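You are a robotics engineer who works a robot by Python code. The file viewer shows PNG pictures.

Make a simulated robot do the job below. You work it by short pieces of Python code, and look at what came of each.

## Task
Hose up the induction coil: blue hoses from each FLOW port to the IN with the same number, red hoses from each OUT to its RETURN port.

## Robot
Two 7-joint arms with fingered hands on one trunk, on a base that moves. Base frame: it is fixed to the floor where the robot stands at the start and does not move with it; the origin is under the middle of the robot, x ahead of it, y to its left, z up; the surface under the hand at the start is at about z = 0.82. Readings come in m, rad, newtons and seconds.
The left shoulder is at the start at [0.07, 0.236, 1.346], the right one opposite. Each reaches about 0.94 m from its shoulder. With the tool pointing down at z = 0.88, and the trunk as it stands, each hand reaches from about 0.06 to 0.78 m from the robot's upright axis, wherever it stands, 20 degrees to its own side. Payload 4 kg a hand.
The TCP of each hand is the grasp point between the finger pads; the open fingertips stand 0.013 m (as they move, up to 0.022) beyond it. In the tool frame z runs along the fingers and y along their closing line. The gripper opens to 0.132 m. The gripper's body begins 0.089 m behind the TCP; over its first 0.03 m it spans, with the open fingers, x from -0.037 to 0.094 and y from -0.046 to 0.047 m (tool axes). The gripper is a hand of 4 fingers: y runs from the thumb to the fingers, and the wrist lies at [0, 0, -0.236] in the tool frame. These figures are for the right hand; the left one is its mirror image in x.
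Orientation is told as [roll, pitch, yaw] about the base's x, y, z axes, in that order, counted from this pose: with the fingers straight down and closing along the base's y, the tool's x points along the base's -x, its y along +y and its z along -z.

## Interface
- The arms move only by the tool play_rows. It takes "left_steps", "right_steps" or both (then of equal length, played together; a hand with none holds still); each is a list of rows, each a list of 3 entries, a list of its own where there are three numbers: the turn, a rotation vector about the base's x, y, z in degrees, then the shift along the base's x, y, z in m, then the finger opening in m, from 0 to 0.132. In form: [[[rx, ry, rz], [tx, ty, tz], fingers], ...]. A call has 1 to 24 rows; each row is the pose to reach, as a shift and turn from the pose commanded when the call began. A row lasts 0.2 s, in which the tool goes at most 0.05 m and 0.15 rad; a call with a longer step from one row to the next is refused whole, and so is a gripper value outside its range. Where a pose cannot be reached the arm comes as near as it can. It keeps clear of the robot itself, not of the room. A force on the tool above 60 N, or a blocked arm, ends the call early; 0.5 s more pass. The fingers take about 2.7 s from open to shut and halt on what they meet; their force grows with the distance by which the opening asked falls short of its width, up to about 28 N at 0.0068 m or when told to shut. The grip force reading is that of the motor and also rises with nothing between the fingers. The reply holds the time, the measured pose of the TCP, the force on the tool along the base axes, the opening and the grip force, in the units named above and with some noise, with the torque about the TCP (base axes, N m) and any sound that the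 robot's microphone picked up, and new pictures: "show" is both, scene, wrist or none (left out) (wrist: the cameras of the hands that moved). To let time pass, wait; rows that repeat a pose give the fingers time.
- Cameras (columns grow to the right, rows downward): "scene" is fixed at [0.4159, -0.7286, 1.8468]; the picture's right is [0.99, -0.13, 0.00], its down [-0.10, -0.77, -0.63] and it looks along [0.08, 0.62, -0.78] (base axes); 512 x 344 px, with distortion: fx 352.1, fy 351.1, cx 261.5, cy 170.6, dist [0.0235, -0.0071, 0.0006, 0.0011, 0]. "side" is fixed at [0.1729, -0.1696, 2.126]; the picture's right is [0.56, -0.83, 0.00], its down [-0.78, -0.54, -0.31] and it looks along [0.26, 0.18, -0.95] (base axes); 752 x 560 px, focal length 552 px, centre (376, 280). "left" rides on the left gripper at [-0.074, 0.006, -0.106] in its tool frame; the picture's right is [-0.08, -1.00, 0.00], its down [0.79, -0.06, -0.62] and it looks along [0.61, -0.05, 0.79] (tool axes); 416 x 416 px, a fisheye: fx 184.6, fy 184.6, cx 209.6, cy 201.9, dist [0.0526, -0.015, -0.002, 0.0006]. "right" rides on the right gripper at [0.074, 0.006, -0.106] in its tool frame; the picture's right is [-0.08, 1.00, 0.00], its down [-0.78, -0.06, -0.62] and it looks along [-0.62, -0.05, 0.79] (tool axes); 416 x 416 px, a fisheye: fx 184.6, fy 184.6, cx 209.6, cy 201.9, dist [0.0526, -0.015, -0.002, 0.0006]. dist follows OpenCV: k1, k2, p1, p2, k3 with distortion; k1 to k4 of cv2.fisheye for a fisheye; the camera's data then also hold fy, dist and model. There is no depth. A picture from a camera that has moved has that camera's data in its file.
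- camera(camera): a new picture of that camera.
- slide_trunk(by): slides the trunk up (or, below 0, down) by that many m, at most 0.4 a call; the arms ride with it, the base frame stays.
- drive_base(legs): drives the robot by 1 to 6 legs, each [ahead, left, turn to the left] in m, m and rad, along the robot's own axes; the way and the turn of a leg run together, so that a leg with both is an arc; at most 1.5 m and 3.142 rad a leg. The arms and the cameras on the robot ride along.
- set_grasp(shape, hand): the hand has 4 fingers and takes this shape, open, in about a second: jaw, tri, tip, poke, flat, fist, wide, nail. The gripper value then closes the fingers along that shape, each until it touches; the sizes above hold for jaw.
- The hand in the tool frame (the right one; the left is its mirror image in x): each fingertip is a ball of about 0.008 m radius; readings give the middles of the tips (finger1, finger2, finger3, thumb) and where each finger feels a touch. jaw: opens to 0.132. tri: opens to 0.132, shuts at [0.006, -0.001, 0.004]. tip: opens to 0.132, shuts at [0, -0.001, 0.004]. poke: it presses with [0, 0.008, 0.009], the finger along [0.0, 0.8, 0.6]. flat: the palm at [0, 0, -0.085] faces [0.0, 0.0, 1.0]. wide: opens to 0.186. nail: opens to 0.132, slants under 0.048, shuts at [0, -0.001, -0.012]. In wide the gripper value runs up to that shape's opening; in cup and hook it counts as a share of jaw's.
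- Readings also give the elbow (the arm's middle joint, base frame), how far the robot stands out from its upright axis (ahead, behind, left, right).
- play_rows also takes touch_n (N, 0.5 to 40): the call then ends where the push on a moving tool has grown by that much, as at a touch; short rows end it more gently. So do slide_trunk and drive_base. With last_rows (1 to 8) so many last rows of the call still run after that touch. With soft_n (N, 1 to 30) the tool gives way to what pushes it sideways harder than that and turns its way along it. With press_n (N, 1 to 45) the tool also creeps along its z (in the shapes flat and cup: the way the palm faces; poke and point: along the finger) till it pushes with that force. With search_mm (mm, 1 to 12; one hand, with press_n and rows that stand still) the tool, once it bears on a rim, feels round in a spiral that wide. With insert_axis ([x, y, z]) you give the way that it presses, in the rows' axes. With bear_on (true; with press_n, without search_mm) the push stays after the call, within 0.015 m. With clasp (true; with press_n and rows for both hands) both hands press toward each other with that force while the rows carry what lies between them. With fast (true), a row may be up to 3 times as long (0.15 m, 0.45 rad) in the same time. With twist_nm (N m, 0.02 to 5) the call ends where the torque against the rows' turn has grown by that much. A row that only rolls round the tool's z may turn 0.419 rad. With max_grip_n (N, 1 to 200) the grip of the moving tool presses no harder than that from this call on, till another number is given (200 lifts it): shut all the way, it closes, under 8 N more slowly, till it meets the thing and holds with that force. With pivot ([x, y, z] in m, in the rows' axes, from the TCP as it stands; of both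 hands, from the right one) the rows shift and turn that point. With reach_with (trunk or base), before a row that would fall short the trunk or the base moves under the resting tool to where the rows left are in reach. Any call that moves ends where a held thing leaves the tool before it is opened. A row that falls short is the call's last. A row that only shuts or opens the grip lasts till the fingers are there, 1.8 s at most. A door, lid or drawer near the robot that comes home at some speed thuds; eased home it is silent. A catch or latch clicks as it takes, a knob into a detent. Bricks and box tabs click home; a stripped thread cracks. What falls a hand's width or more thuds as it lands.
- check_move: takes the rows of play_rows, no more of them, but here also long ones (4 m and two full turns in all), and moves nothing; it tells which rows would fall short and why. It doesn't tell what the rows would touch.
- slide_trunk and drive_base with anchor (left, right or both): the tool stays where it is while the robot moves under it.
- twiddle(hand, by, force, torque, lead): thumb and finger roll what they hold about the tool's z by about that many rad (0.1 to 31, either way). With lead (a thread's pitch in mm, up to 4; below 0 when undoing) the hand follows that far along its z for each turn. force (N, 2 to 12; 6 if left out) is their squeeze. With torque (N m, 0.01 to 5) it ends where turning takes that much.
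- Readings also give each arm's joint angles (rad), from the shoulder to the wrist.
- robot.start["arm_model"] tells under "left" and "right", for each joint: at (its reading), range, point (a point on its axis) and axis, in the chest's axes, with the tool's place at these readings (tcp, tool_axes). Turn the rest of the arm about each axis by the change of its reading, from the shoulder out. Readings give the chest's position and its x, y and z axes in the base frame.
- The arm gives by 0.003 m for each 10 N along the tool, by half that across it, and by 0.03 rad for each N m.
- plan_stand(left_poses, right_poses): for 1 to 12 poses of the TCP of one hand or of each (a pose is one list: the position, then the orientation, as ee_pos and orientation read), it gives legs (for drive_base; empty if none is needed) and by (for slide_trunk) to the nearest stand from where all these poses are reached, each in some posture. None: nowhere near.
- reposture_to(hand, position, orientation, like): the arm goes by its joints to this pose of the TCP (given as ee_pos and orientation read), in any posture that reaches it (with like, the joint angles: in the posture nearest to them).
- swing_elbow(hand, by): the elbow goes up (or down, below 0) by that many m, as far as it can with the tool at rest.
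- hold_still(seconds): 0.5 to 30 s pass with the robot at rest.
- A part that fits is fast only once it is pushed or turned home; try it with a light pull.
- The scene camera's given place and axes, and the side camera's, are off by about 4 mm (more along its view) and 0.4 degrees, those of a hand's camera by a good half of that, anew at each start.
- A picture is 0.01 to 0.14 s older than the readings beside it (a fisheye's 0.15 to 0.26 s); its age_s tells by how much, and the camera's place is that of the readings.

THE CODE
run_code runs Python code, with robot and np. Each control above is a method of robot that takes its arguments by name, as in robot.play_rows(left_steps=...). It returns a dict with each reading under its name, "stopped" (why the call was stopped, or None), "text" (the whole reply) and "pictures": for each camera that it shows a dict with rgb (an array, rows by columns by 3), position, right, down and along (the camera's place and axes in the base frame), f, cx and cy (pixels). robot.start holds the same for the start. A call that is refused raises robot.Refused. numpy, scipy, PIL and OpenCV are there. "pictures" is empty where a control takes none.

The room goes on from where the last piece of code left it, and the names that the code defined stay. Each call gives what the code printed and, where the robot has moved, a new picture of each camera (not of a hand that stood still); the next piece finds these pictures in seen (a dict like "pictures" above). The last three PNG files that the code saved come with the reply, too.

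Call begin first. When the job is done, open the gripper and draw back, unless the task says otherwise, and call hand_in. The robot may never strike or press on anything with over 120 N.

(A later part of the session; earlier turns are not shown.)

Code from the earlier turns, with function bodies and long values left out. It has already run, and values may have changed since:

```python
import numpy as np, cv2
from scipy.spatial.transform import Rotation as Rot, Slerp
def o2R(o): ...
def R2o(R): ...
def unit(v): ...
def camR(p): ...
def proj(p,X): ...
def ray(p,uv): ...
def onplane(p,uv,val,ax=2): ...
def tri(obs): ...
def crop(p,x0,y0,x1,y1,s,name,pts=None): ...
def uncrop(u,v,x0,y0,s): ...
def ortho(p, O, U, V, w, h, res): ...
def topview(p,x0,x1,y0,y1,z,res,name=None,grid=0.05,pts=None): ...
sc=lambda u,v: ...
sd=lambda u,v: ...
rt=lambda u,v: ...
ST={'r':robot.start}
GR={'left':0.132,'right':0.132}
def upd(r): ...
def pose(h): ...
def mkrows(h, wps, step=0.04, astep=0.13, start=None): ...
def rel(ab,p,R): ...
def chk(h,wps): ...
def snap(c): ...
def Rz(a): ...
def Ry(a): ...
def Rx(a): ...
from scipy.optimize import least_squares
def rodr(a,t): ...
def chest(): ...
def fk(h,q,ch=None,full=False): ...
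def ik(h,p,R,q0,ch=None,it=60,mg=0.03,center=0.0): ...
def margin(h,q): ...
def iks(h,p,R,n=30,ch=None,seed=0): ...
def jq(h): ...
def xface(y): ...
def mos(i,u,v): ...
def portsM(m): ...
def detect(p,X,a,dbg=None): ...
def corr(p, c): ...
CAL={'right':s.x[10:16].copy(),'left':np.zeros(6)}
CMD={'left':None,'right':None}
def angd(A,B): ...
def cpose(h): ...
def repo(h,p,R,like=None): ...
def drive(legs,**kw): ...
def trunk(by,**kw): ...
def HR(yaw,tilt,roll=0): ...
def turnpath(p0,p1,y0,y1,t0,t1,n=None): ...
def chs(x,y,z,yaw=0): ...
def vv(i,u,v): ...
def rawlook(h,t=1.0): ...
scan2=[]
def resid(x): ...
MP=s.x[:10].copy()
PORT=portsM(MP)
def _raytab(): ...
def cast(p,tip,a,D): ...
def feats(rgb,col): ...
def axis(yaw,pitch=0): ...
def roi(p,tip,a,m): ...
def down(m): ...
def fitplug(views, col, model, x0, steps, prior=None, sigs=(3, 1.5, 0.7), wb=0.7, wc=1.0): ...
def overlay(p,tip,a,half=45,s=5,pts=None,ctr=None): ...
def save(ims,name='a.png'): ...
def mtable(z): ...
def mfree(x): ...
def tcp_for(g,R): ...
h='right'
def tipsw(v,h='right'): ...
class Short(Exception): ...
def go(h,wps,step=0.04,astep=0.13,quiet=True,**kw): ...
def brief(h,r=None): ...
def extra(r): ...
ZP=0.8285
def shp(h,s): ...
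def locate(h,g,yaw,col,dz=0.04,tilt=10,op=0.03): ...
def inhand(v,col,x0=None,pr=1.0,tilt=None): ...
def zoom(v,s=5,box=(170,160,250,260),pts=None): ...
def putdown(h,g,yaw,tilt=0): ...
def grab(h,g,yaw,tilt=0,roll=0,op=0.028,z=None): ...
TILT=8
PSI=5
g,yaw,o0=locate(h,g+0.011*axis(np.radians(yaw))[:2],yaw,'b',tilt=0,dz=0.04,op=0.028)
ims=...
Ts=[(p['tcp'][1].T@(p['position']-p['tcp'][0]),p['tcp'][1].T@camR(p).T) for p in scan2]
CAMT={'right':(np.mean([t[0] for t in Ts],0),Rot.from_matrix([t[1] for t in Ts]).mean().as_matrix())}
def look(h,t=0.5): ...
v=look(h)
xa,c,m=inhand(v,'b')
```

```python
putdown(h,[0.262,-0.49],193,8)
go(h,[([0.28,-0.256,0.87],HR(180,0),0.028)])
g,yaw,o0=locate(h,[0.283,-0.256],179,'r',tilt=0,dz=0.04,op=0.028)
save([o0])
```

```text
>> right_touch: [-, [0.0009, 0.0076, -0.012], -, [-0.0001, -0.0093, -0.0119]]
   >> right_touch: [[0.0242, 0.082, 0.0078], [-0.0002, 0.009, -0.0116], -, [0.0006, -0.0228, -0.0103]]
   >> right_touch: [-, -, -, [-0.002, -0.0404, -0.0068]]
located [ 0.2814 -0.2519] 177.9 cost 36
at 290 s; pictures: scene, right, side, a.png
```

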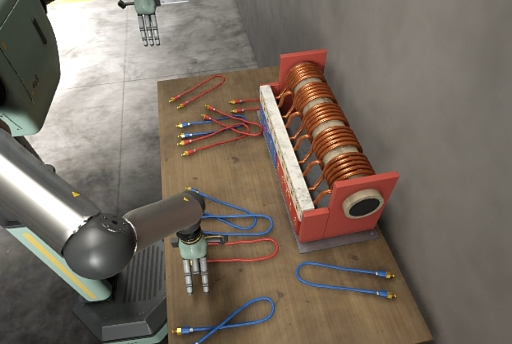

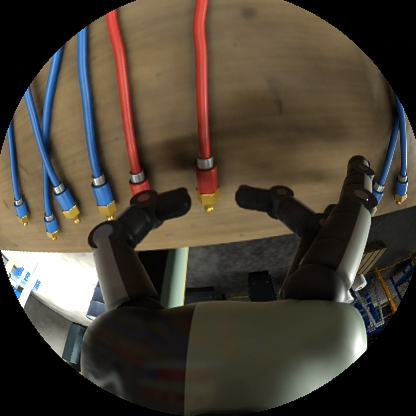

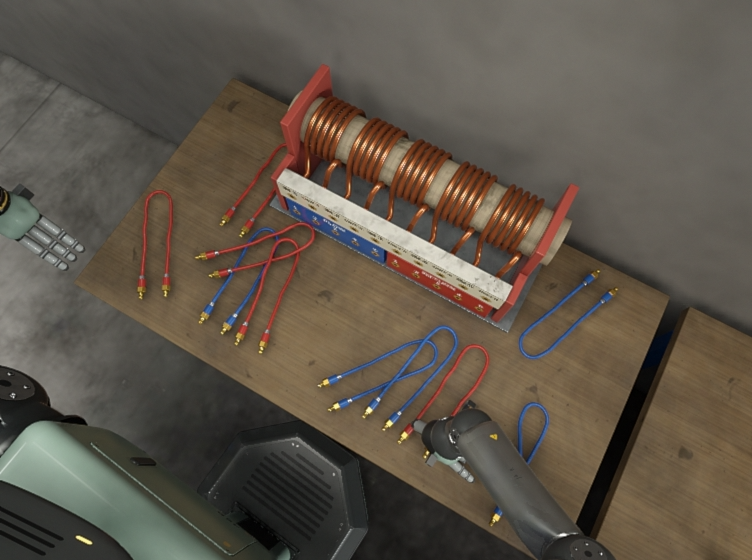

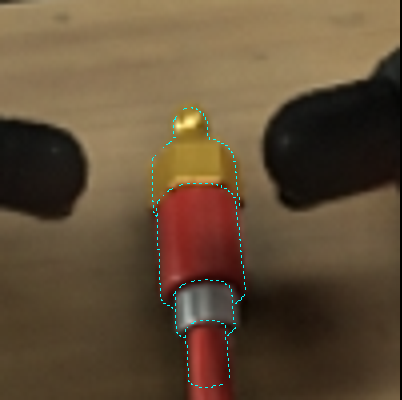

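```python
GS=0.044; g=g+0.001*axis(np.radians(yaw))[:2]
def lift(h,N=20):
    p,R=cpose(h); r=go(h,[(p+[0,0,0.024],R,None)],step=0.008)
    r=go(h,[(None,None,0.0)]*4,max_grip_n=N); print('  held w',r[h+'_grip_width'],'gf',r[h+'_grip_force'])
def see(h,col,ims=None,s=4):
    v=look(h); xa,c,m=inhand(v,col); print('  in hand',(xa[:3]*1000).round(1),np.degrees(xa[3:]).round(1),round(c))
    if ims is not None: ims.append(overlay(v,*m(xa),half=40,s=s))
    return v,xa,m
ims=[]
try:
    grab(h,g,yaw+PSI,TILT,roll=1); see(h,'r',ims); lift(h); see(h,'r',ims)
    p,R=cpose(h)
    go(h,turnpath(p,[0.30,-0.24,0.96],183,170,8,8)+turnpath([0.30,-0.24,0.96],[0.44,-0.19,0.96],170,10,8,8),step=0.02,astep=0.1,quiet=False)
    see(h,'r',ims)
finally: save(ims)
```

```text
>> right_touch: [-, -, -, [0.0067, -0.017, -0.0026]] | stopped in row 8 (right hand): touch
   >> right_touch: [-, [0.005, 0.0164, -0.0031], -, [0.0057, -0.0169, -0.0037]]
  down at dz 0.0002
   >> right_touch: [[0.0237, 0.1012, -0.0042], [0.0012, 0.0095, -0.0119], -, [0.0018, -0.0122, -0.0098]]
right t 294.6 pos [0.2781, -0.2537, 0.8167] o [0.021, -0.142, -3.09] F [0.4, 0.1, 3.7] w 0.0179 gf 4.7 q [ 1.19  0.62 -2.14  1.5  -0.88 -0.16 -2.3 ]
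  in hand [-2.5 -1.4  0.7] [-6.7 -0.5] 78
   >> right_touch: [-, [-0.0002, 0.0087, -0.0123], -, [-0.0007, -0.0117, -0.012]]
   >> right_touch: [-, [0.0002, 0.007, -0.0136], -, [0.0004, -0.0111, -0.0113]]
  held w 0.0132 gf 19.9
  in hand [-0.  -1.8  0.5] [-2.7  1.7] 56
   >> right_touch: [-, [-0.0001, 0.0099, -0.0125], -, [-0.0003, -0.0099, -0.0121]]
   >> right_touch: [-, [0.0, 0.0086, -0.0123], -, [0.0004, -0.0119, -0.0126]]
right t 306.3 pos [0.4405, -0.188, 0.9576] o [-0.015, -0.136, 0.178] F [0.6, -0.3, -0.2] w 0.0113 gf 20.3 q [ 1.19  0.61 -1.57  1.49 -1.21 -0.38  0.63]
  in hand [-1.3 -0.8  0.7] [-2.8  1.6] 495
at 307 s; pictures: scene, right, side, a.png
```

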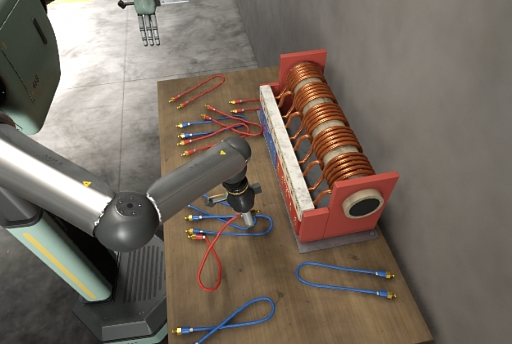

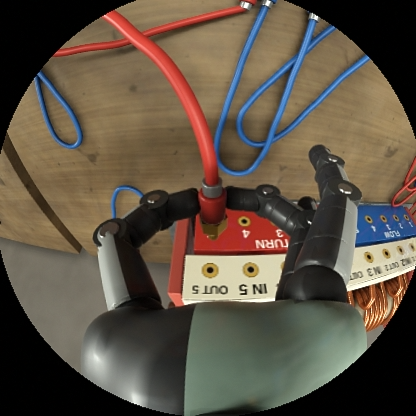

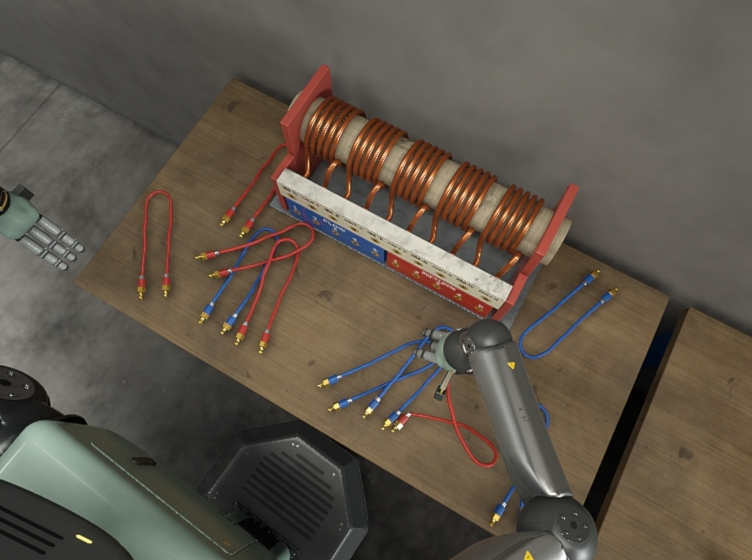

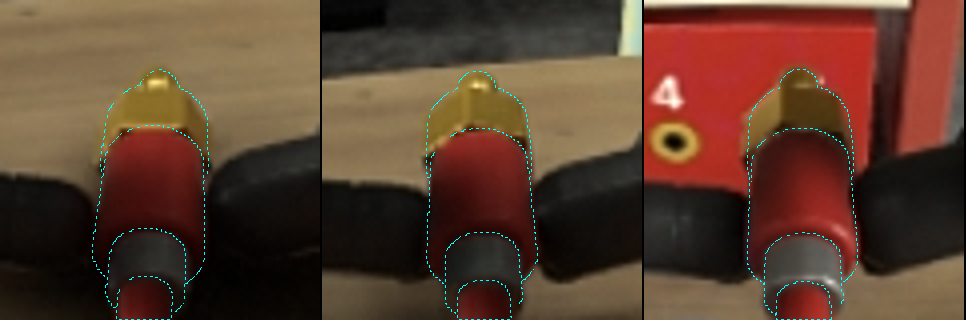

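```python
PY=np.degrees(MP[2]); PN=axis(MP[2]); PL=np.array([-PN[1],PN[0],0]); PZ=np.array([0,0,1.]); PB=np.array([PN,PL,PZ])
NAMES=['FLOW %d'%i for i in range(1,6)]+['RETURN %d'%i for i in range(1,6)]+[s%i for i in range(1,6) for s in ('IN %d','OUT %d')]
FILLED=set()
def portfix(v,k,verbose=True):
    ob=[]
    for j,X in enumerate(PORT):
        if j in FILLED: continue
        d=unit(X-v['position'])
        if d@PN<0.45 or np.linalg.norm(X-PORT[k])>0.2: continue
        uv=proj(v,X)[0]
        if np.hypot(uv[0]-208,uv[1]-208)>205: continue
        try: uv=detect(v,X,MP[2])
        except Exception: uv=None
        if uv is not None: ob.append((j,uv))
    if not ob: print('  no ports seen'); return np.zeros(3),0
    f=lambda d:np.r_[np.ravel([(proj(v,PORT[j]+d)[0]-uv)/0.3 for j,uv in ob]),d/0.002]
    s=least_squares(f,np.zeros(3),loss='soft_l1',x_scale=0.001)
    if verbose: print('  ports',[j for j,_ in ob],'shift(n,l,z) mm',(PB@s.x*1000).round(1),'res',(np.abs(s.fun[:-3]).max()*0.3).round(2))
    return s.x,len(ob)
def plug_in_tool(v,m,x):
    tip,a=m(x); p,R=v['tcp']; return R.T@(tip-p),R.T@a
def ring(X,r=0.0045): return [X+r*(np.cos(t)*PL+np.sin(t)*PZ) for t in np.linspace(0,2*np.pi,10,endpoint=False)]
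k=9
v,xa,m=see(h,'r'); tt,ta=plug_in_tool(v,m,xa); print(tt,ta)
RI=HR(PY+3.5,TILT-1.5,0); print('plug axis in panel frame',PB@RI@ta)
go(h,[(PORT[k]-PN*0.04-RI@tt+[0,0,0.02],RI,None),(PORT[k]-PN*0.015-RI@tt,RI,None)],step=0.015,quiet=False)
v,xa,m=see(h,'r'); d,n=portfix(v,k); tip,a=m(xa); print('tip-port (n,l,z)',PB@(tip-PORT[k]-d)*1000,PB@a)
save([overlay(v,tip,a,half=60,s=5,pts=[q for j in (7,8,9,17,18,19) for q in ring(PORT[j]+d)])])
```

```text
in hand [-1.3 -0.8  0.7] [-2.8  1.7] 501
[-0.0425 -0.004  -0.0075] [-0.9928 -0.049   0.1096]
plug axis in panel frame [0.9999 0.012  0.0035]
   >> right_touch: [-, [0.0007, 0.0074, -0.0119], -, [-0.0003, -0.0118, -0.012]]
right t 310.8 pos [0.5333, -0.1798, 0.8553] o [-0.015, -0.112, 0.149] F [-0.1, 0.4, -0.9] w 0.0118 gf 20.2 q [ 1.11  0.17 -1.67  0.54 -0.99 -0.12  0.21]
  in hand [ 3.4 -1.6  1.8] [-3.5 29.6] 1040
  ports [6, 8, 9] shift(n,l,z) mm [1.1 0.8 0.3] res 0.08
tip-port (n,l,z) [-15.5165   0.0487  19.6155] [0.8828 0.0087 0.4696]
at 311 s; pictures: scene, right, side, a.png
```

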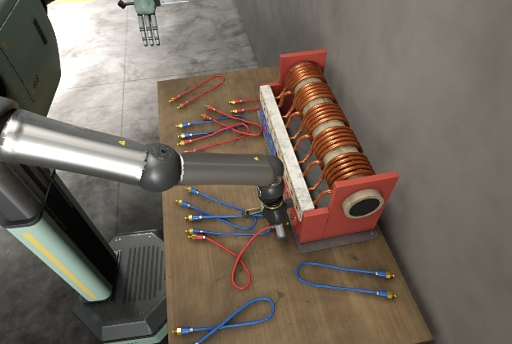

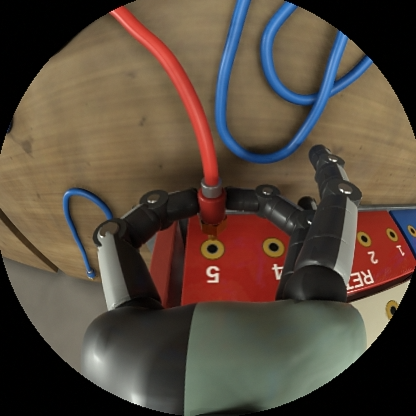

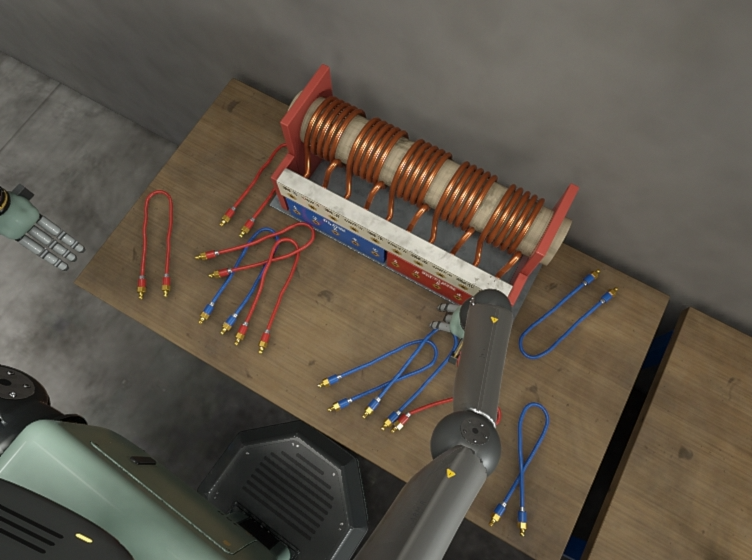

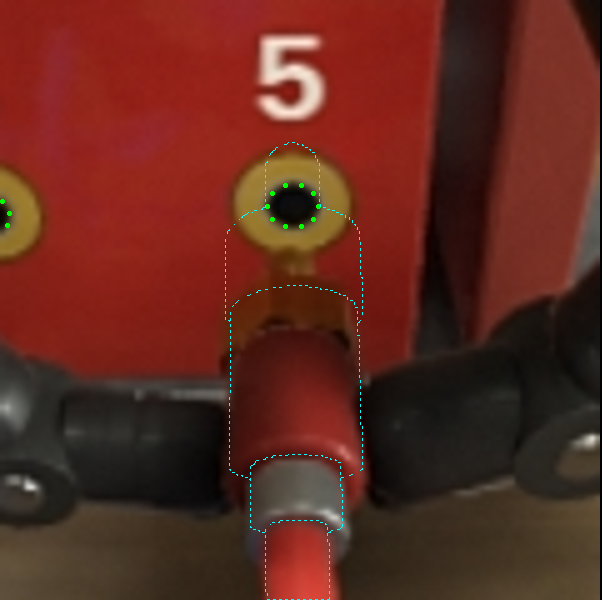

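```python
trunk(-0.07,anchor='right')
def status(h,k,tt,ta,ims=None,half=45,s=5):
    v=look(h); d,n=portfix(v,k); p,R=v['tcp']; tip=p+R@tt; a=R@ta; e=PB@(tip-PORT[k]-d)
    print('  tip-port (n,l,z) mm',(e*1000).round(1),'axis',(PB@a).round(3),'F',(PB@v['F']).round(1),'ee-cam',(PB@(pose(h)[0]-p)*1000).round(1),'cmd-cam',(PB@(cpose(h)[0]-p)*1000).round(1))
    if ims is not None: ims.append(overlay(v,tip,a,half=half,s=s,pts=ring(PORT[k]+d)+ring(PORT[k]+d,0.0102)))
    return e,v
ims=[]
e,v=status(h,k,tt,ta,ims)
p,R=cpose(h); go(h,[(p-PB.T@(e-[-0.005,0,0]),RI,None)]*2,step=0.005)
e,v=status(h,k,tt,ta,ims)
save(ims)
```

```text
>> right_touch: [-, [0.0007, 0.0083, -0.0122], -, [0.0001, -0.011, -0.0113]]
chest [-0.117, 0.0026, 1.3881] None
  ports [6, 8, 9] shift(n,l,z) mm [-0.4  0.3  1.1] res 0.1
  tip-port (n,l,z) mm [-15.8   0.3  -1.5] axis [1.    0.013 0.003] F [ 0.2 -0.1  0. ] ee-cam [ 1.1 -0.5 -0.2] cmd-cam [ 1.1 -0.5 -0.2]
   >> right_touch: [-, [0.0001, 0.0077, -0.0118], -, [0.0007, -0.0109, -0.0117]]
  ports [6, 8] shift(n,l,z) mm [-0.6  0.8  0.7] res 0.03
  tip-port (n,l,z) mm [-4.5 -0.1 -0.5] axis [1.    0.015 0.003] F [-0.2 -0.3 -0.9] ee-cam [0.9 1.5 0.9] cmd-cam [ 0.7 -0.9  0.7]
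at 315 s; pictures: scene, right, left, side, a.png
```

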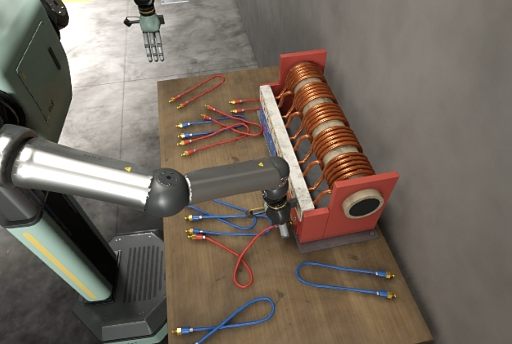

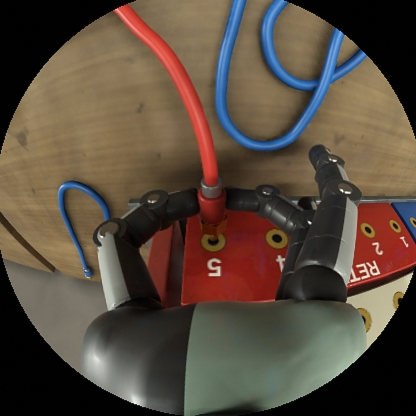

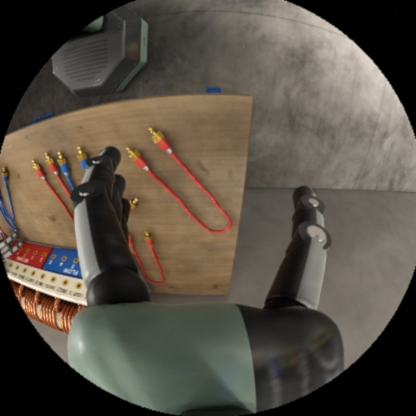

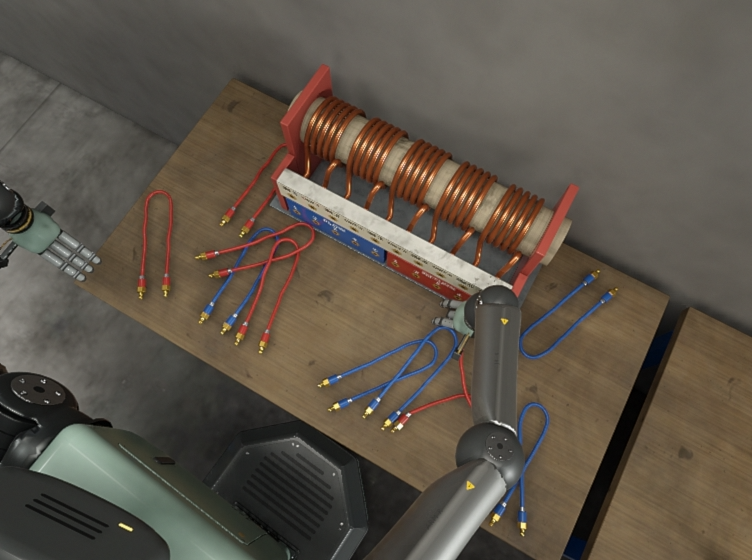

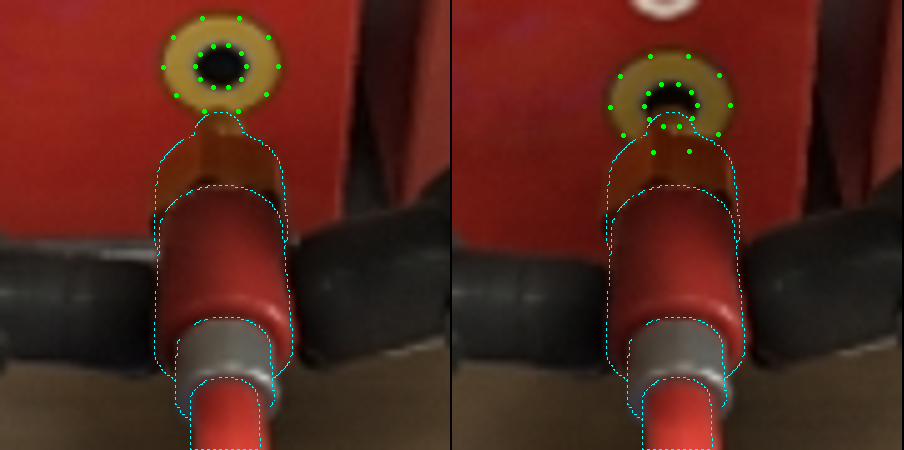

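```python
ims=[]
p,R=cpose(h); P0=p-PB.T@np.array([e[0],e[1],e[2]])   # commanded pose at which the tip is at the hole's mouth
r=go(h,[(P0-PN*0.003,RI,None),(P0+PN*0.017,RI,None)],step=0.001,touch_n=5,quiet=False); print(r['right_torque'])
e,v=status(h,k,tt,ta,ims); save(ims)
```

```text
>> right_touch: [-, [0.0001, 0.0081, -0.0112], -, [0.0003, -0.0108, -0.0117]] | stopped in row 17 (right hand): touch
right t 319.1 pos [0.5562, -0.1783, 0.8584] o [0.003, -0.113, 0.146] F [-3.0, -0.3, -0.7] w 0.0118 gf 20.3 q [ 1.23  0.22 -1.64  0.66 -1.11 -0.12  0.27]
[0.01, -0.02, -0.01]
  ports [6, 17] shift(n,l,z) mm [0.7 0.1 0.4] res 0.12
  tip-port (n,l,z) mm [8.1 0.  0.2] axis [1.    0.015 0.004] F [-2.4 -0.1 -1.6] ee-cam [-1.2 -0.2  0.4] cmd-cam [-1.2 -0.2  0.4]
at 320 s; pictures: scene, right, side, a.png
```

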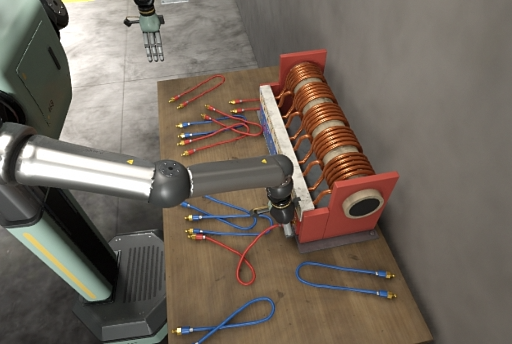

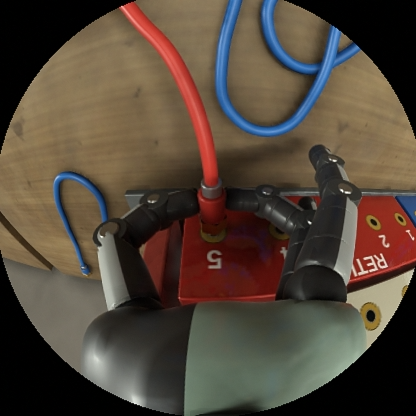

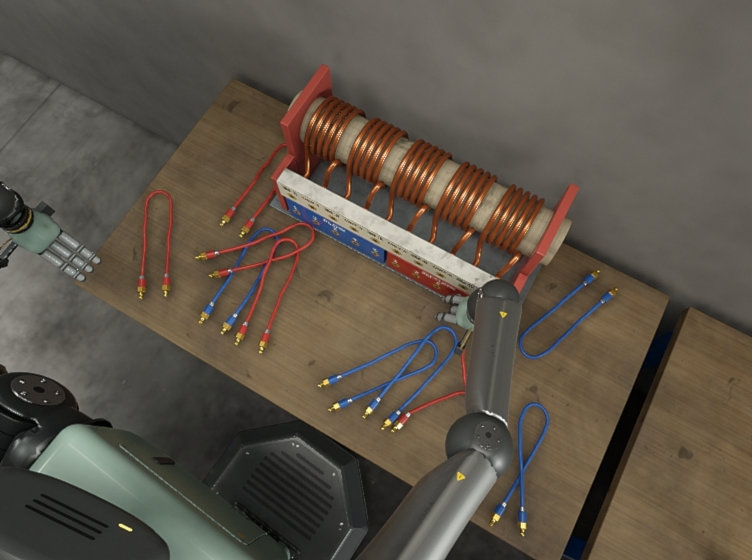

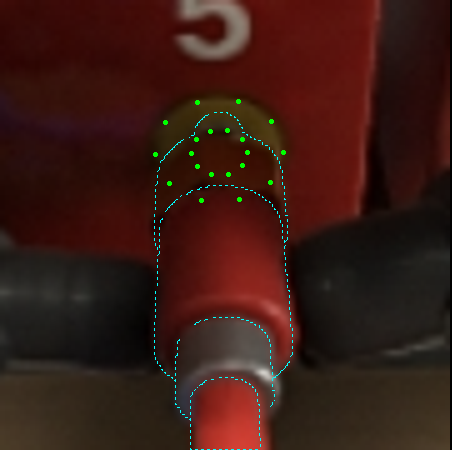

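```python
ims=[]
for dd in (0.011,0.013,0.015,0.017):
    r=go(h,[(P0+PN*dd,RI,None)]*2,step=0.001,max_grip_n=25); F=PB@np.array(r.get('right_mean force',r['right_force']))
    print(dd,'F',F.round(1),'T',r['right_torque'],'depth',round(1000*PN@(pose(h)[0]-P0),1),r['right_grip_width'])
    if F[0]<-22: break
e,v=status(h,k,tt,ta,ims); save(ims)
```

```text
>> right_touch: [-, [0.0004, 0.0076, -0.0134], -, [0.0001, -0.0108, -0.0125]]
0.011 F [-5.2 -0.8 -1.4] T [0.01, -0.06, -0.01] depth 9.9 0.0118
   >> right_touch: [-, [0.0002, 0.0078, -0.0136], -, [0.0006, -0.0106, -0.012]]
0.013 F [-5.6 -0.1 -2. ] T [-0.03, -0.08, -0.01] depth 13.1 0.0118
   >> right_touch: [-, [-0.0004, 0.0081, -0.0123], -, [0.0001, -0.0103, -0.0119]]
0.015 F [-8.7  0.3 -1.2] T [-0.04, -0.12, 0.01] depth 13.6 0.0117
   >> right_touch: [-, [-0.001, 0.007, -0.0132], -, [0.0002, -0.0112, -0.0118]]
0.017 F [-9.5 -0.3 -3.1] T [0.03, -0.14, -0.03] depth 12.9 0.0117
  ports [6, 17] shift(n,l,z) mm [0.1 0.8 0.8] res 0.05
  tip-port (n,l,z) mm [13.7 -0.4 -1.3] axis [ 1.     0.004 -0.001] F [-11.1  -0.2  -1.4] ee-cam [-0.7 -0.7 -0.1] cmd-cam [ 3.3 -1.   1.7]
at 324 s; pictures: scene, right, side, a.png
```

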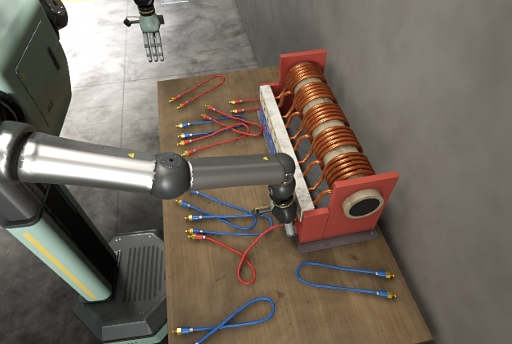

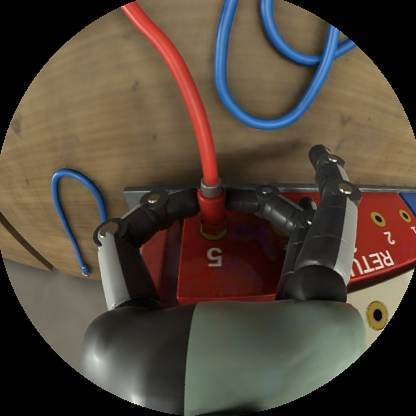

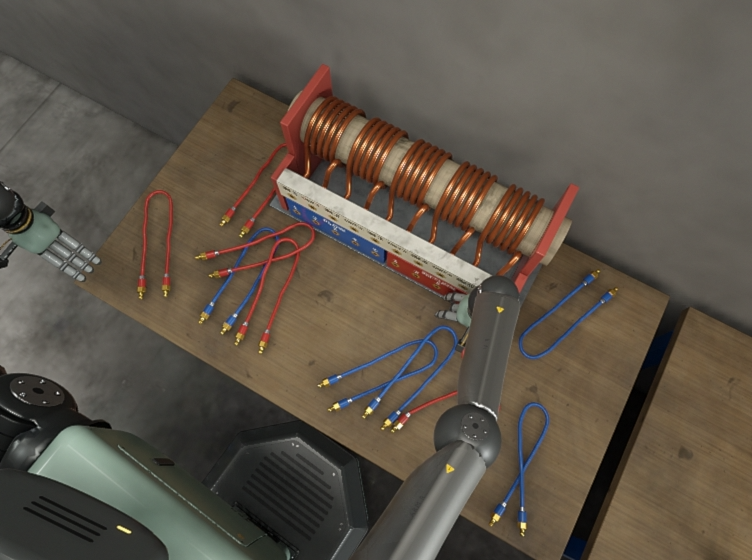

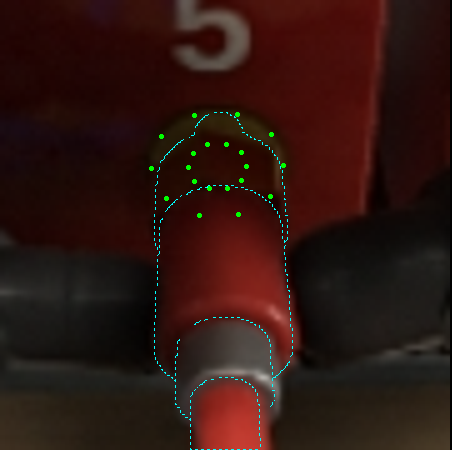

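```python
ims=[]
for dd in (0.0185,0.020,0.0215,0.023):
    CMD[h]=CMD[h] or pose(h)
    p,R=CMD[h]; q=P0+PN*dd
    r=upd(robot.play_rows(right_steps=rel([(q,RI,0.0)]*4,p,R))); CMD[h]=(q,RI); extra(r)
    F=PB@np.array(r.get('right_mean force',r['right_force']))
    v=look(h); d,n=portfix(v,k,False); e=PB@(v['tcp'][0]+v['tcp'][1]@tt-PORT[k]-d)
    print(dd,'F',F.round(1),(PB@v['F']).round(1),'T',r['right_torque'],'depth',(e*1000).round(1),r['right_grip_width']); ims.append(zoom(v,4))
    if F[0]<-22: break
save(ims)
```

```text
>> right_touch: [-, [-0.0001, 0.0084, -0.0131], -, [-0.0001, -0.0102, -0.0112]]
0.0185 F [-14.5   0.1  -1.8] [-15.1   0.2  -1.5] T [0.03, -0.15, 0.0] depth [14.4 -0.6 -1.5] 0.0118
   >> right_touch: [-, [0.0009, 0.0083, -0.0121], [-0.0294, 0.0772, 0.0039], [0.0, -0.0099, -0.012]]
0.02 F [-17.7  -0.2  -1.4] [-17.2  -0.1  -1.6] T [0.02, -0.21, 0.01] depth [15.9 -0.3 -1.8] 0.0117
   >> right_touch: [-, [-0.0001, 0.0084, -0.0132], [-0.0291, 0.0772, 0.0036], [0.0007, -0.0106, -0.0122]]
0.0215 F [-20.    0.2  -0.4] [-20.2   0.1  -0.5] T [0.05, -0.26, 0.04] depth [16.  -0.5 -2.3] 0.0118
   >> right_touch: [-, [-0.0002, 0.0077, -0.0126], [-0.0291, 0.0781, 0.0043], [-0.0003, -0.0098, -0.012]]
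0.023 F [-24.2  -1.   -0.3] [-24.4  -0.7   0.2] T [0.06, -0.62, 0.43] depth [18.2 -0.  -2.3] 0.0118
at 329 s; pictures: scene, right, side, a.png
```

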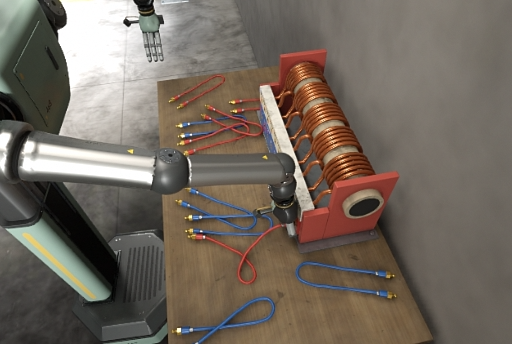

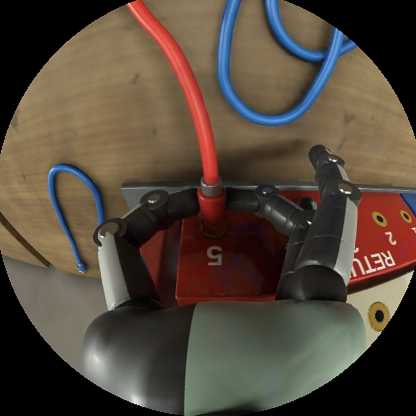

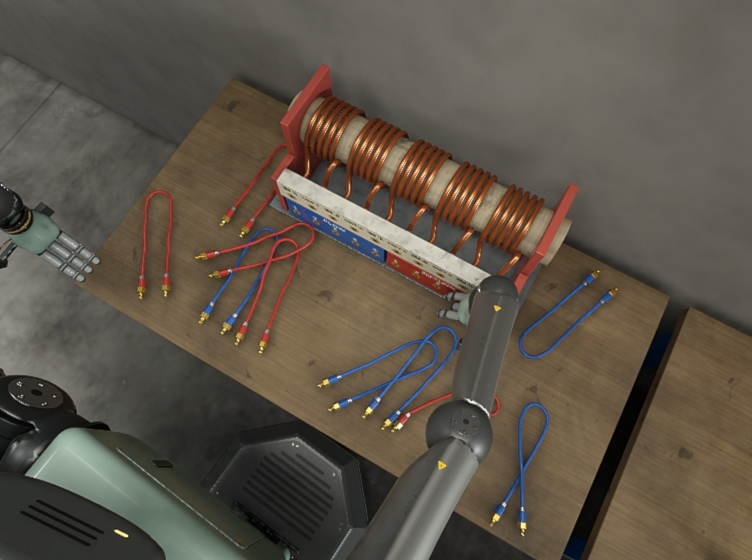

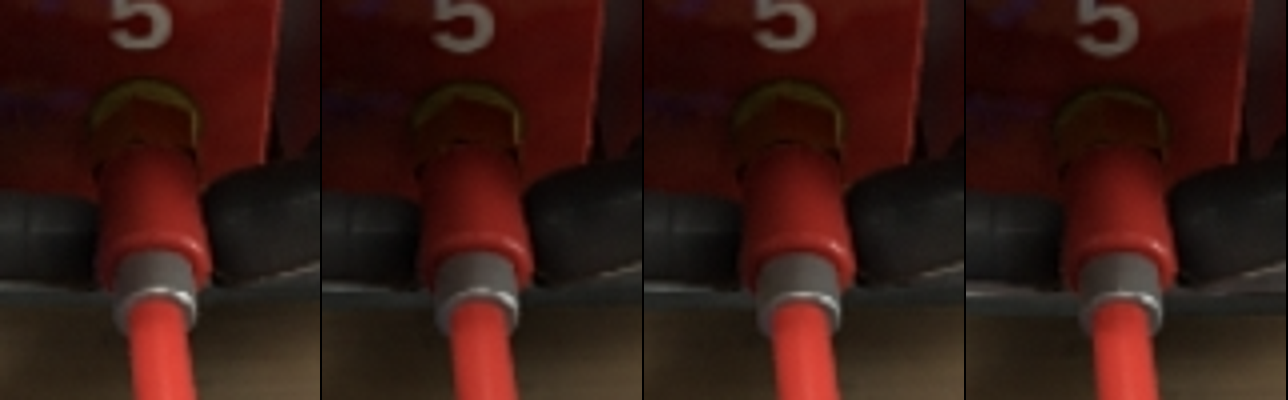

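```python
ims=[]
def stepto(q,R,g=0.0,n=4,**kw):
    p,R_=CMD[h]; r=upd(robot.play_rows(**{h+'_steps':rel([(q,R,g)]*n,p,R_)},**kw)); CMD[h]=(q,R); GR[h]=g; return r
for dd in (0.019,0.017,0.015,0.0135,0.012,0.0105):
    r=stepto(P0+PN*dd,RI); 
    if 'sound' in r['text'] or r['stopped']: extra(r)
    F=PB@np.array(r.get('right_mean force',r['right_force']))
    v=look(h); d,n=portfix(v,k,False); e=PB@(v['tcp'][0]+v['tcp'][1]@tt-PORT[k]-d)
    print(dd,'F',F.round(1),(PB@v['F']).round(1),'T',r['right_torque'],'depth',(e*1000).round(1),r['right_grip_width']); ims.append(zoom(v,3))
    if F[0]>6: break
save(ims)
```

```text
0.019 F [-11.9  -0.9  -2. ] [-9.6 -1.3 -2.8] T [0.07, -0.27, 0.31] depth [17.5 -0.  -1.9] 0.0117
0.017 F [-5.5 -1.3 -2.6] [-5.1 -1.2 -2.7] T [0.0, -0.16, 0.27] depth [17.3  0.  -1.7] 0.0117
0.015 F [-1.  -0.5 -3.6] [-1.1 -0.9 -4.3] T [-0.12, -0.09, 0.22] depth [16.9  0.1 -1. ] 0.0114
0.0135 F [ 3.5 -0.4 -4.7] [ 3.7 -0.  -4.9] T [-0.09, 0.06, 0.22] depth [16.7  0.3 -0.4] 0.011
0.012 F [ 6.5 -0.7 -4.8] [ 6.8 -0.8 -4.7] T [-0.1, 0.11, 0.16] depth [16.6  0.5 -0.2] 0.0107
at 336 s; pictures: scene, side, a.png
```

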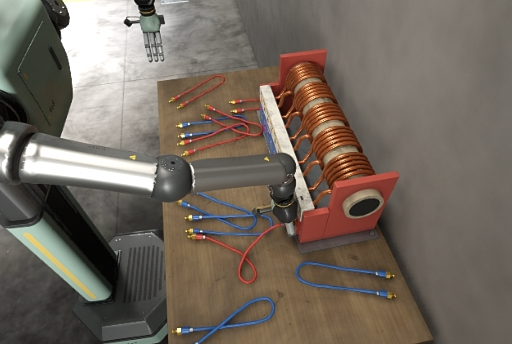

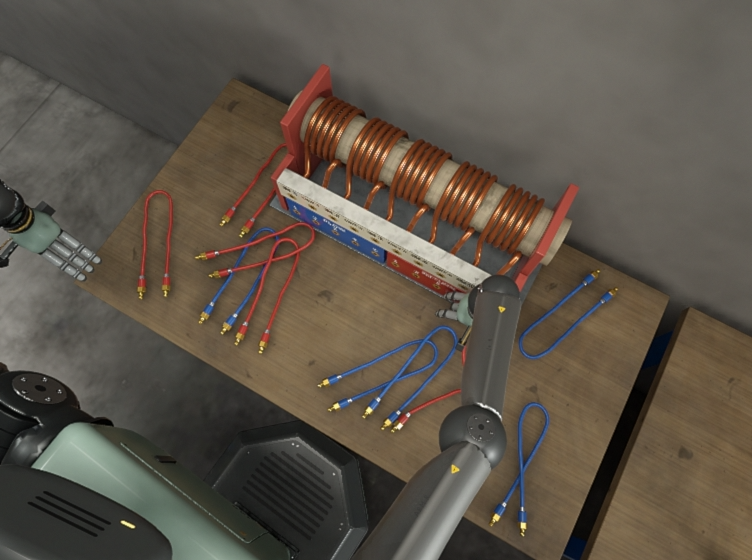

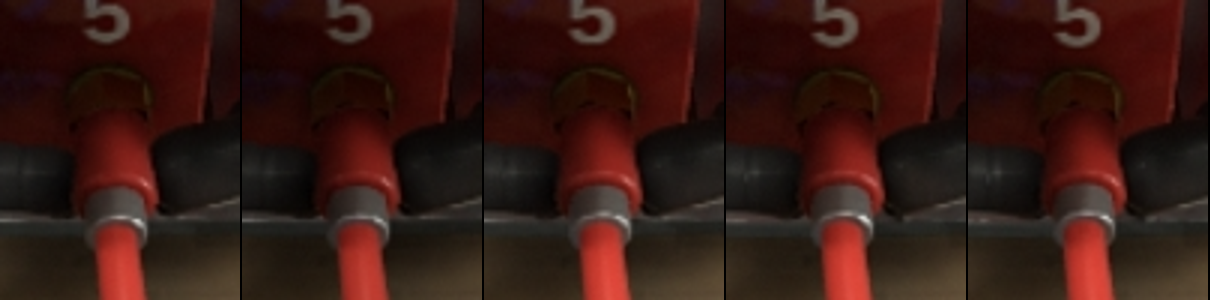

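```python
r=stepto(P0+PN*0.019,RI); print(PB@np.array(r['right_mean force']))
r=stepto(P0+PN*0.0155+[0,0,-0.001],RI); print(PB@np.array(r['right_mean force']))
r=stepto(P0+PN*0.0150+[0,0,-0.001],RI,0.028,n=3); extra(r); print(PB@np.array(r['right_mean force']),r['right_grip_width'])
p,R=cpose(h)
go(h,[(p-PN*0.008+[0,0,0.008],RI,None),(p-PN*0.025+[0,0,0.04],RI,None)],step=0.01,quiet=False)
FILLED.add(9)
go(h,[(PORT[9]-PN*0.10-PL*0.0+[0,0,0.06],HR(PY+30,5),0.06),(PORT[9]-PN*0.075+PL*0.02+[0,0,0.05],HR(PY+55,5),0.06)],step=0.02)
v=look(h); d,n=portfix(v,9)
def seated(v,k,d): return PORT[k]+d+PN*0.016,PN
save([overlay(v,*seated(v,9,d),half=45,s=6)])
```

```text
[-8.5879  0.7441 -2.33  ]
[-3.4644 -1.1168 -1.3   ]
[-0.3969 -0.0673 -0.15  ] 0.0281
right t 342.3 pos [0.5403, -0.1794, 0.8973] o [0.0, -0.114, 0.138] F [-0.2, -0.2, -0.4] w 0.0281 gf 0.0 q [ 1.26  0.35 -1.57  0.93 -1.2  -0.21  0.4 ]
  ports [7, 8, 18] shift(n,l,z) mm [1.1 1.5 0.3] res 0.17
at 345 s; pictures: scene, right, side, a.png
```

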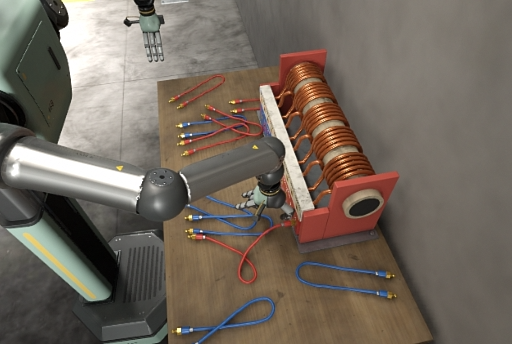

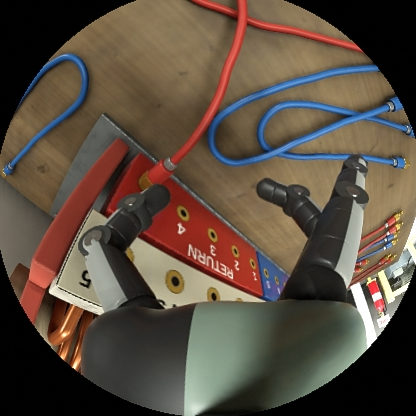

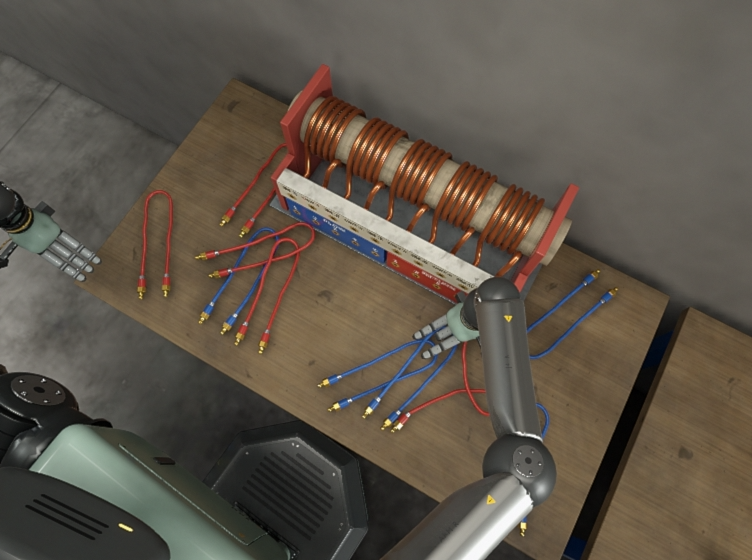

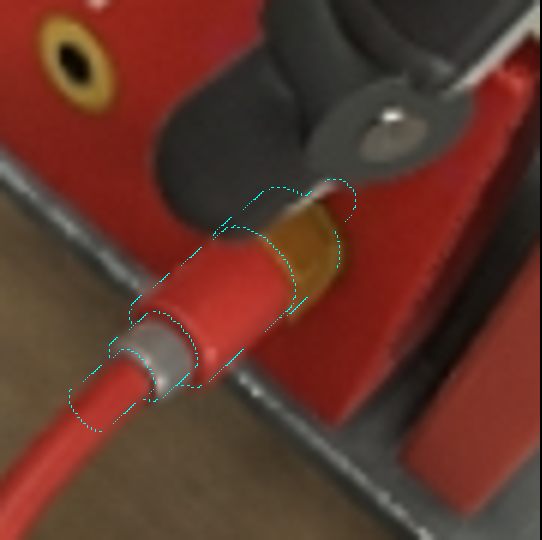

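```python
def base(): return np.array(ST['r']['robot x, y, heading'])
def baseto(x,y,**kw):
    b=base(); d=Rz(np.degrees(-b[2]))[:2,:2]@(np.array([x,y])-b[:2]); return drive([[float(d[0]),float(d[1]),float(-b[2])]],**kw)
def hyaw(h):
    R=cpose(h)[1]; y=R[:,1]; a=np.degrees(np.arctan2(-y[0],y[1])); return a+360 if a<-130 else a
def htilt(h):
    R=cpose(h)[1]; return np.degrees(np.arcsin(-R[2,0]))
def swing(h,p1,yaw,tilt,step=0.03,astep=0.12,**kw):
    p,R=cpose(h); return go(h,turnpath(p,p1,hyaw(h),yaw,htilt(h),tilt),step=step,astep=astep,**kw)
swing(h,[0.40,-0.17,1.0],90,0); swing(h,[0.32,-0.17,1.0],180,0)
baseto(-0.11,0.45)
swing(h,[0.30,0.30,0.98],180,0,quiet=False)
v=look(h)
topview(v,0.15,0.60,0.05,0.60,ZP,0.0006,'a.png')
```

```text
base [-0.1067, 0.4507, -0.013] None
right t 354.2 pos [0.3002, 0.302, 0.98] o [0.0, 0.002, 3.135] F [-0.1, 0.3, -0.4] w 0.0603 gf 0.1 q [ 1.73  0.56 -2.1   2.12 -1.12 -0.11 -1.65]
at 355 s; pictures: scene, right, left, side, a.png
```

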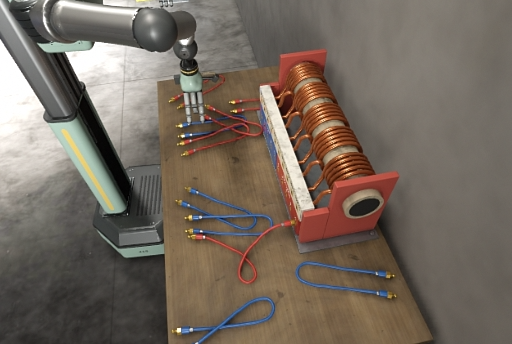

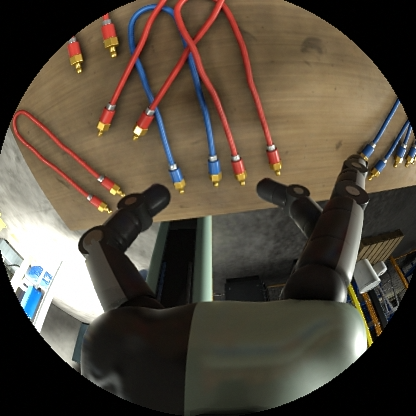

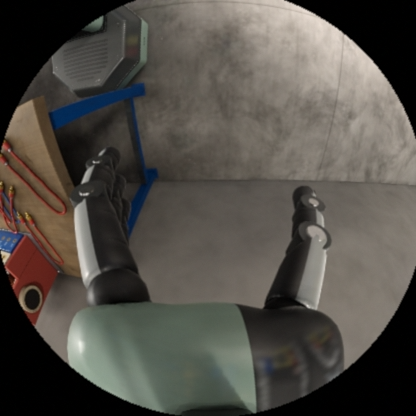

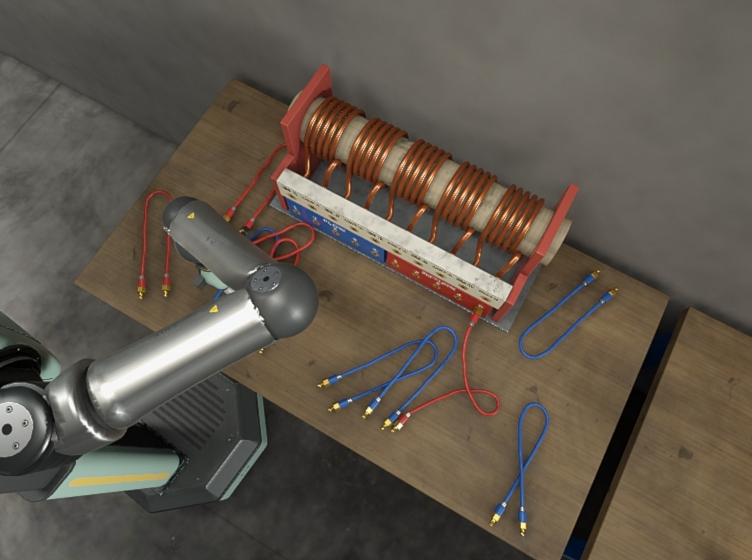

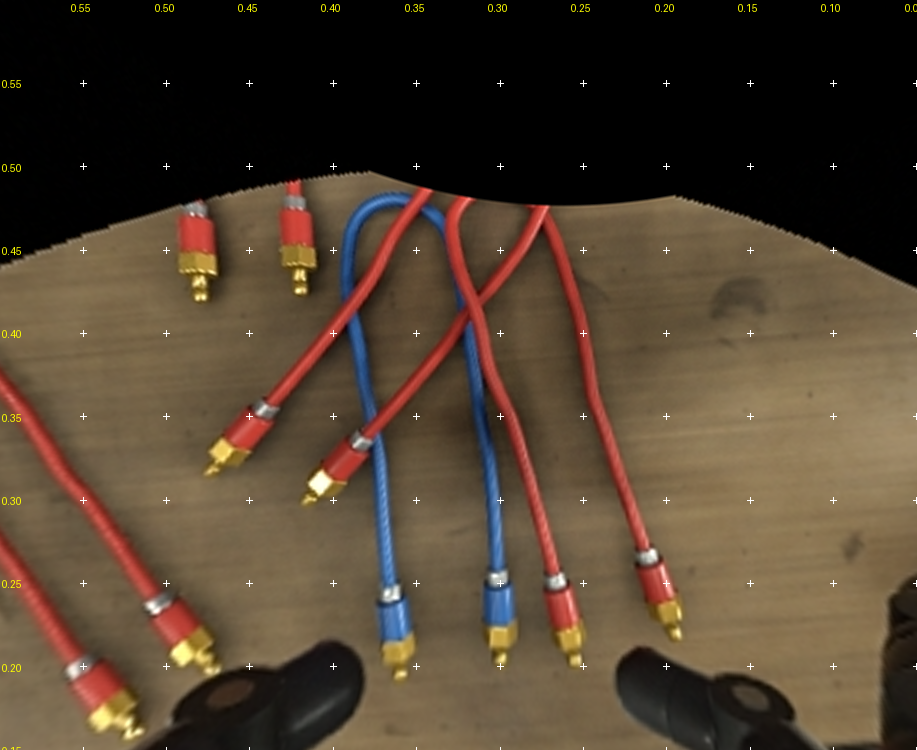

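```python
_ex0=extra
QUIET_TOUCH=True
def extra(r):
    t=dict(r)
    if QUIET_TOUCH: t['text']='\n'.join(l for l in r['text'].split('\n') if not l.startswith('right_touch') and not l.startswith('left_touch'))
    _ex0(t)
def touches(r,h='right'):
    return [l for l in r['text'].split('\n') if l.startswith(h+'_touch')]
GS=0.043
def grab(h,g,yaw,tilt=0,roll=0,op=0.027,z=None,side=0.0,maxdz=0.0022):
    R=HR(yaw,tilt,roll); p=tcp_for([g[0],g[1],ZP if z is None else z],R)+side*R[:,1]
    go(h,[(p+[0,0,0.022],R,op)],max_grip_n=5)
    go(h,[(p+[0,0,0.008],R,op),(p+[0,0,-0.006],R,None)],step=0.003,touch_n=3)
    p1,R1=cpose(h)
    r=go(h,[([p[0],p[1],p1[2]],R,None)]*3,press_n=3,insert_axis=[0,0,-1]); v=look(h); dz=v['tcp'][0][2]-p[2]; print('  down at dz',round(dz*1000,1),touches(r,h))
    if dz>maxdz: return False,v
    p1,R1=cpose(h)
    r=go(h,[(p1,R1,0.0)]*3,press_n=3,insert_axis=[0,0,-1],max_grip_n=5); print('  shut w',r[h+'_grip_width'],touches(r,h))
    return True,v
def pick(h,g,yaw,col,ims,psi=None,tilt=None,roll=1,**kw):
    psi=PSI if psi is None else psi; tilt=TILT if tilt is None else tilt
    R=HR(yaw,0); swing(h,tcp_for([g[0],g[1],ZP],R)+[0,0,0.07],yaw,0)
    g,yaw,o=locate(h,g,yaw,col,tilt=0,dz=0.04,op=0.028); ims.append(cv2.resize(o,(320,320),interpolation=cv2.INTER_AREA))
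    ok,v=grab(h,g,yaw+psi,tilt,roll=roll,**kw)
    if not ok: ims.append(np.ascontiguousarray(np.rot90(v['rgb'],2))); raise Short('not down')
    lift(h); return see(h,col,ims)
ims=[]
try:
    v,xa,m=pick(h,[0.256,0.207],199,'r',ims,side=0.001)
    swing(h,[0.30,0.20,1.0],195,8); swing(h,[0.40,0.25,1.03],9,7,astep=0.1,quiet=False)
    see(h,'r',ims)
    baseto(-0.10,0.06); brief(h)
finally: save(ims)
```

```text
located [0.2584 0.2102] 199.8 cost 86
   >> stopped in row 10 (right hand): touch
  down at dz -0.2 ['right_touch: [-, -, -, [0.0054, -0.0161, -0.0035]]']
  shut w 0.017 ['right_touch: [[0.0245, 0.098, -0.0035], [0.001, 0.0099, -0.0121], [-0.0215, 0.0922, 0.0038], [-0.002, -0.0102, -0.0105]]']
  held w 0.0129 gf 14.2
  in hand [ 1.4 -1.9 -0.1] [-3.8 -1.2] 76
right t 377.1 pos [0.4021, 0.2497, 1.0281] o [-0.012, -0.125, 0.163] F [0.6, -0.5, -0.1] w 0.0111 gf 19.9 q [ 1.7   0.73 -1.87  1.95 -1.28 -0.11  1.03]
  in hand [ 1.3 -1.2 -0.8] [-2.4  4.7] 93
base [-0.0947, 0.0715, 0.004] None
right t 380.6 pos [0.4152, -0.1222, 1.0284] o [-0.012, -0.127, 0.179] F [-0.7, -0.2, -1.1] w 0.0112 gf 20.3 q [ 1.7   0.73 -1.87  1.95 -1.28 -0.11  1.03]
at 381 s; pictures: scene, right, left, side, a.png
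```

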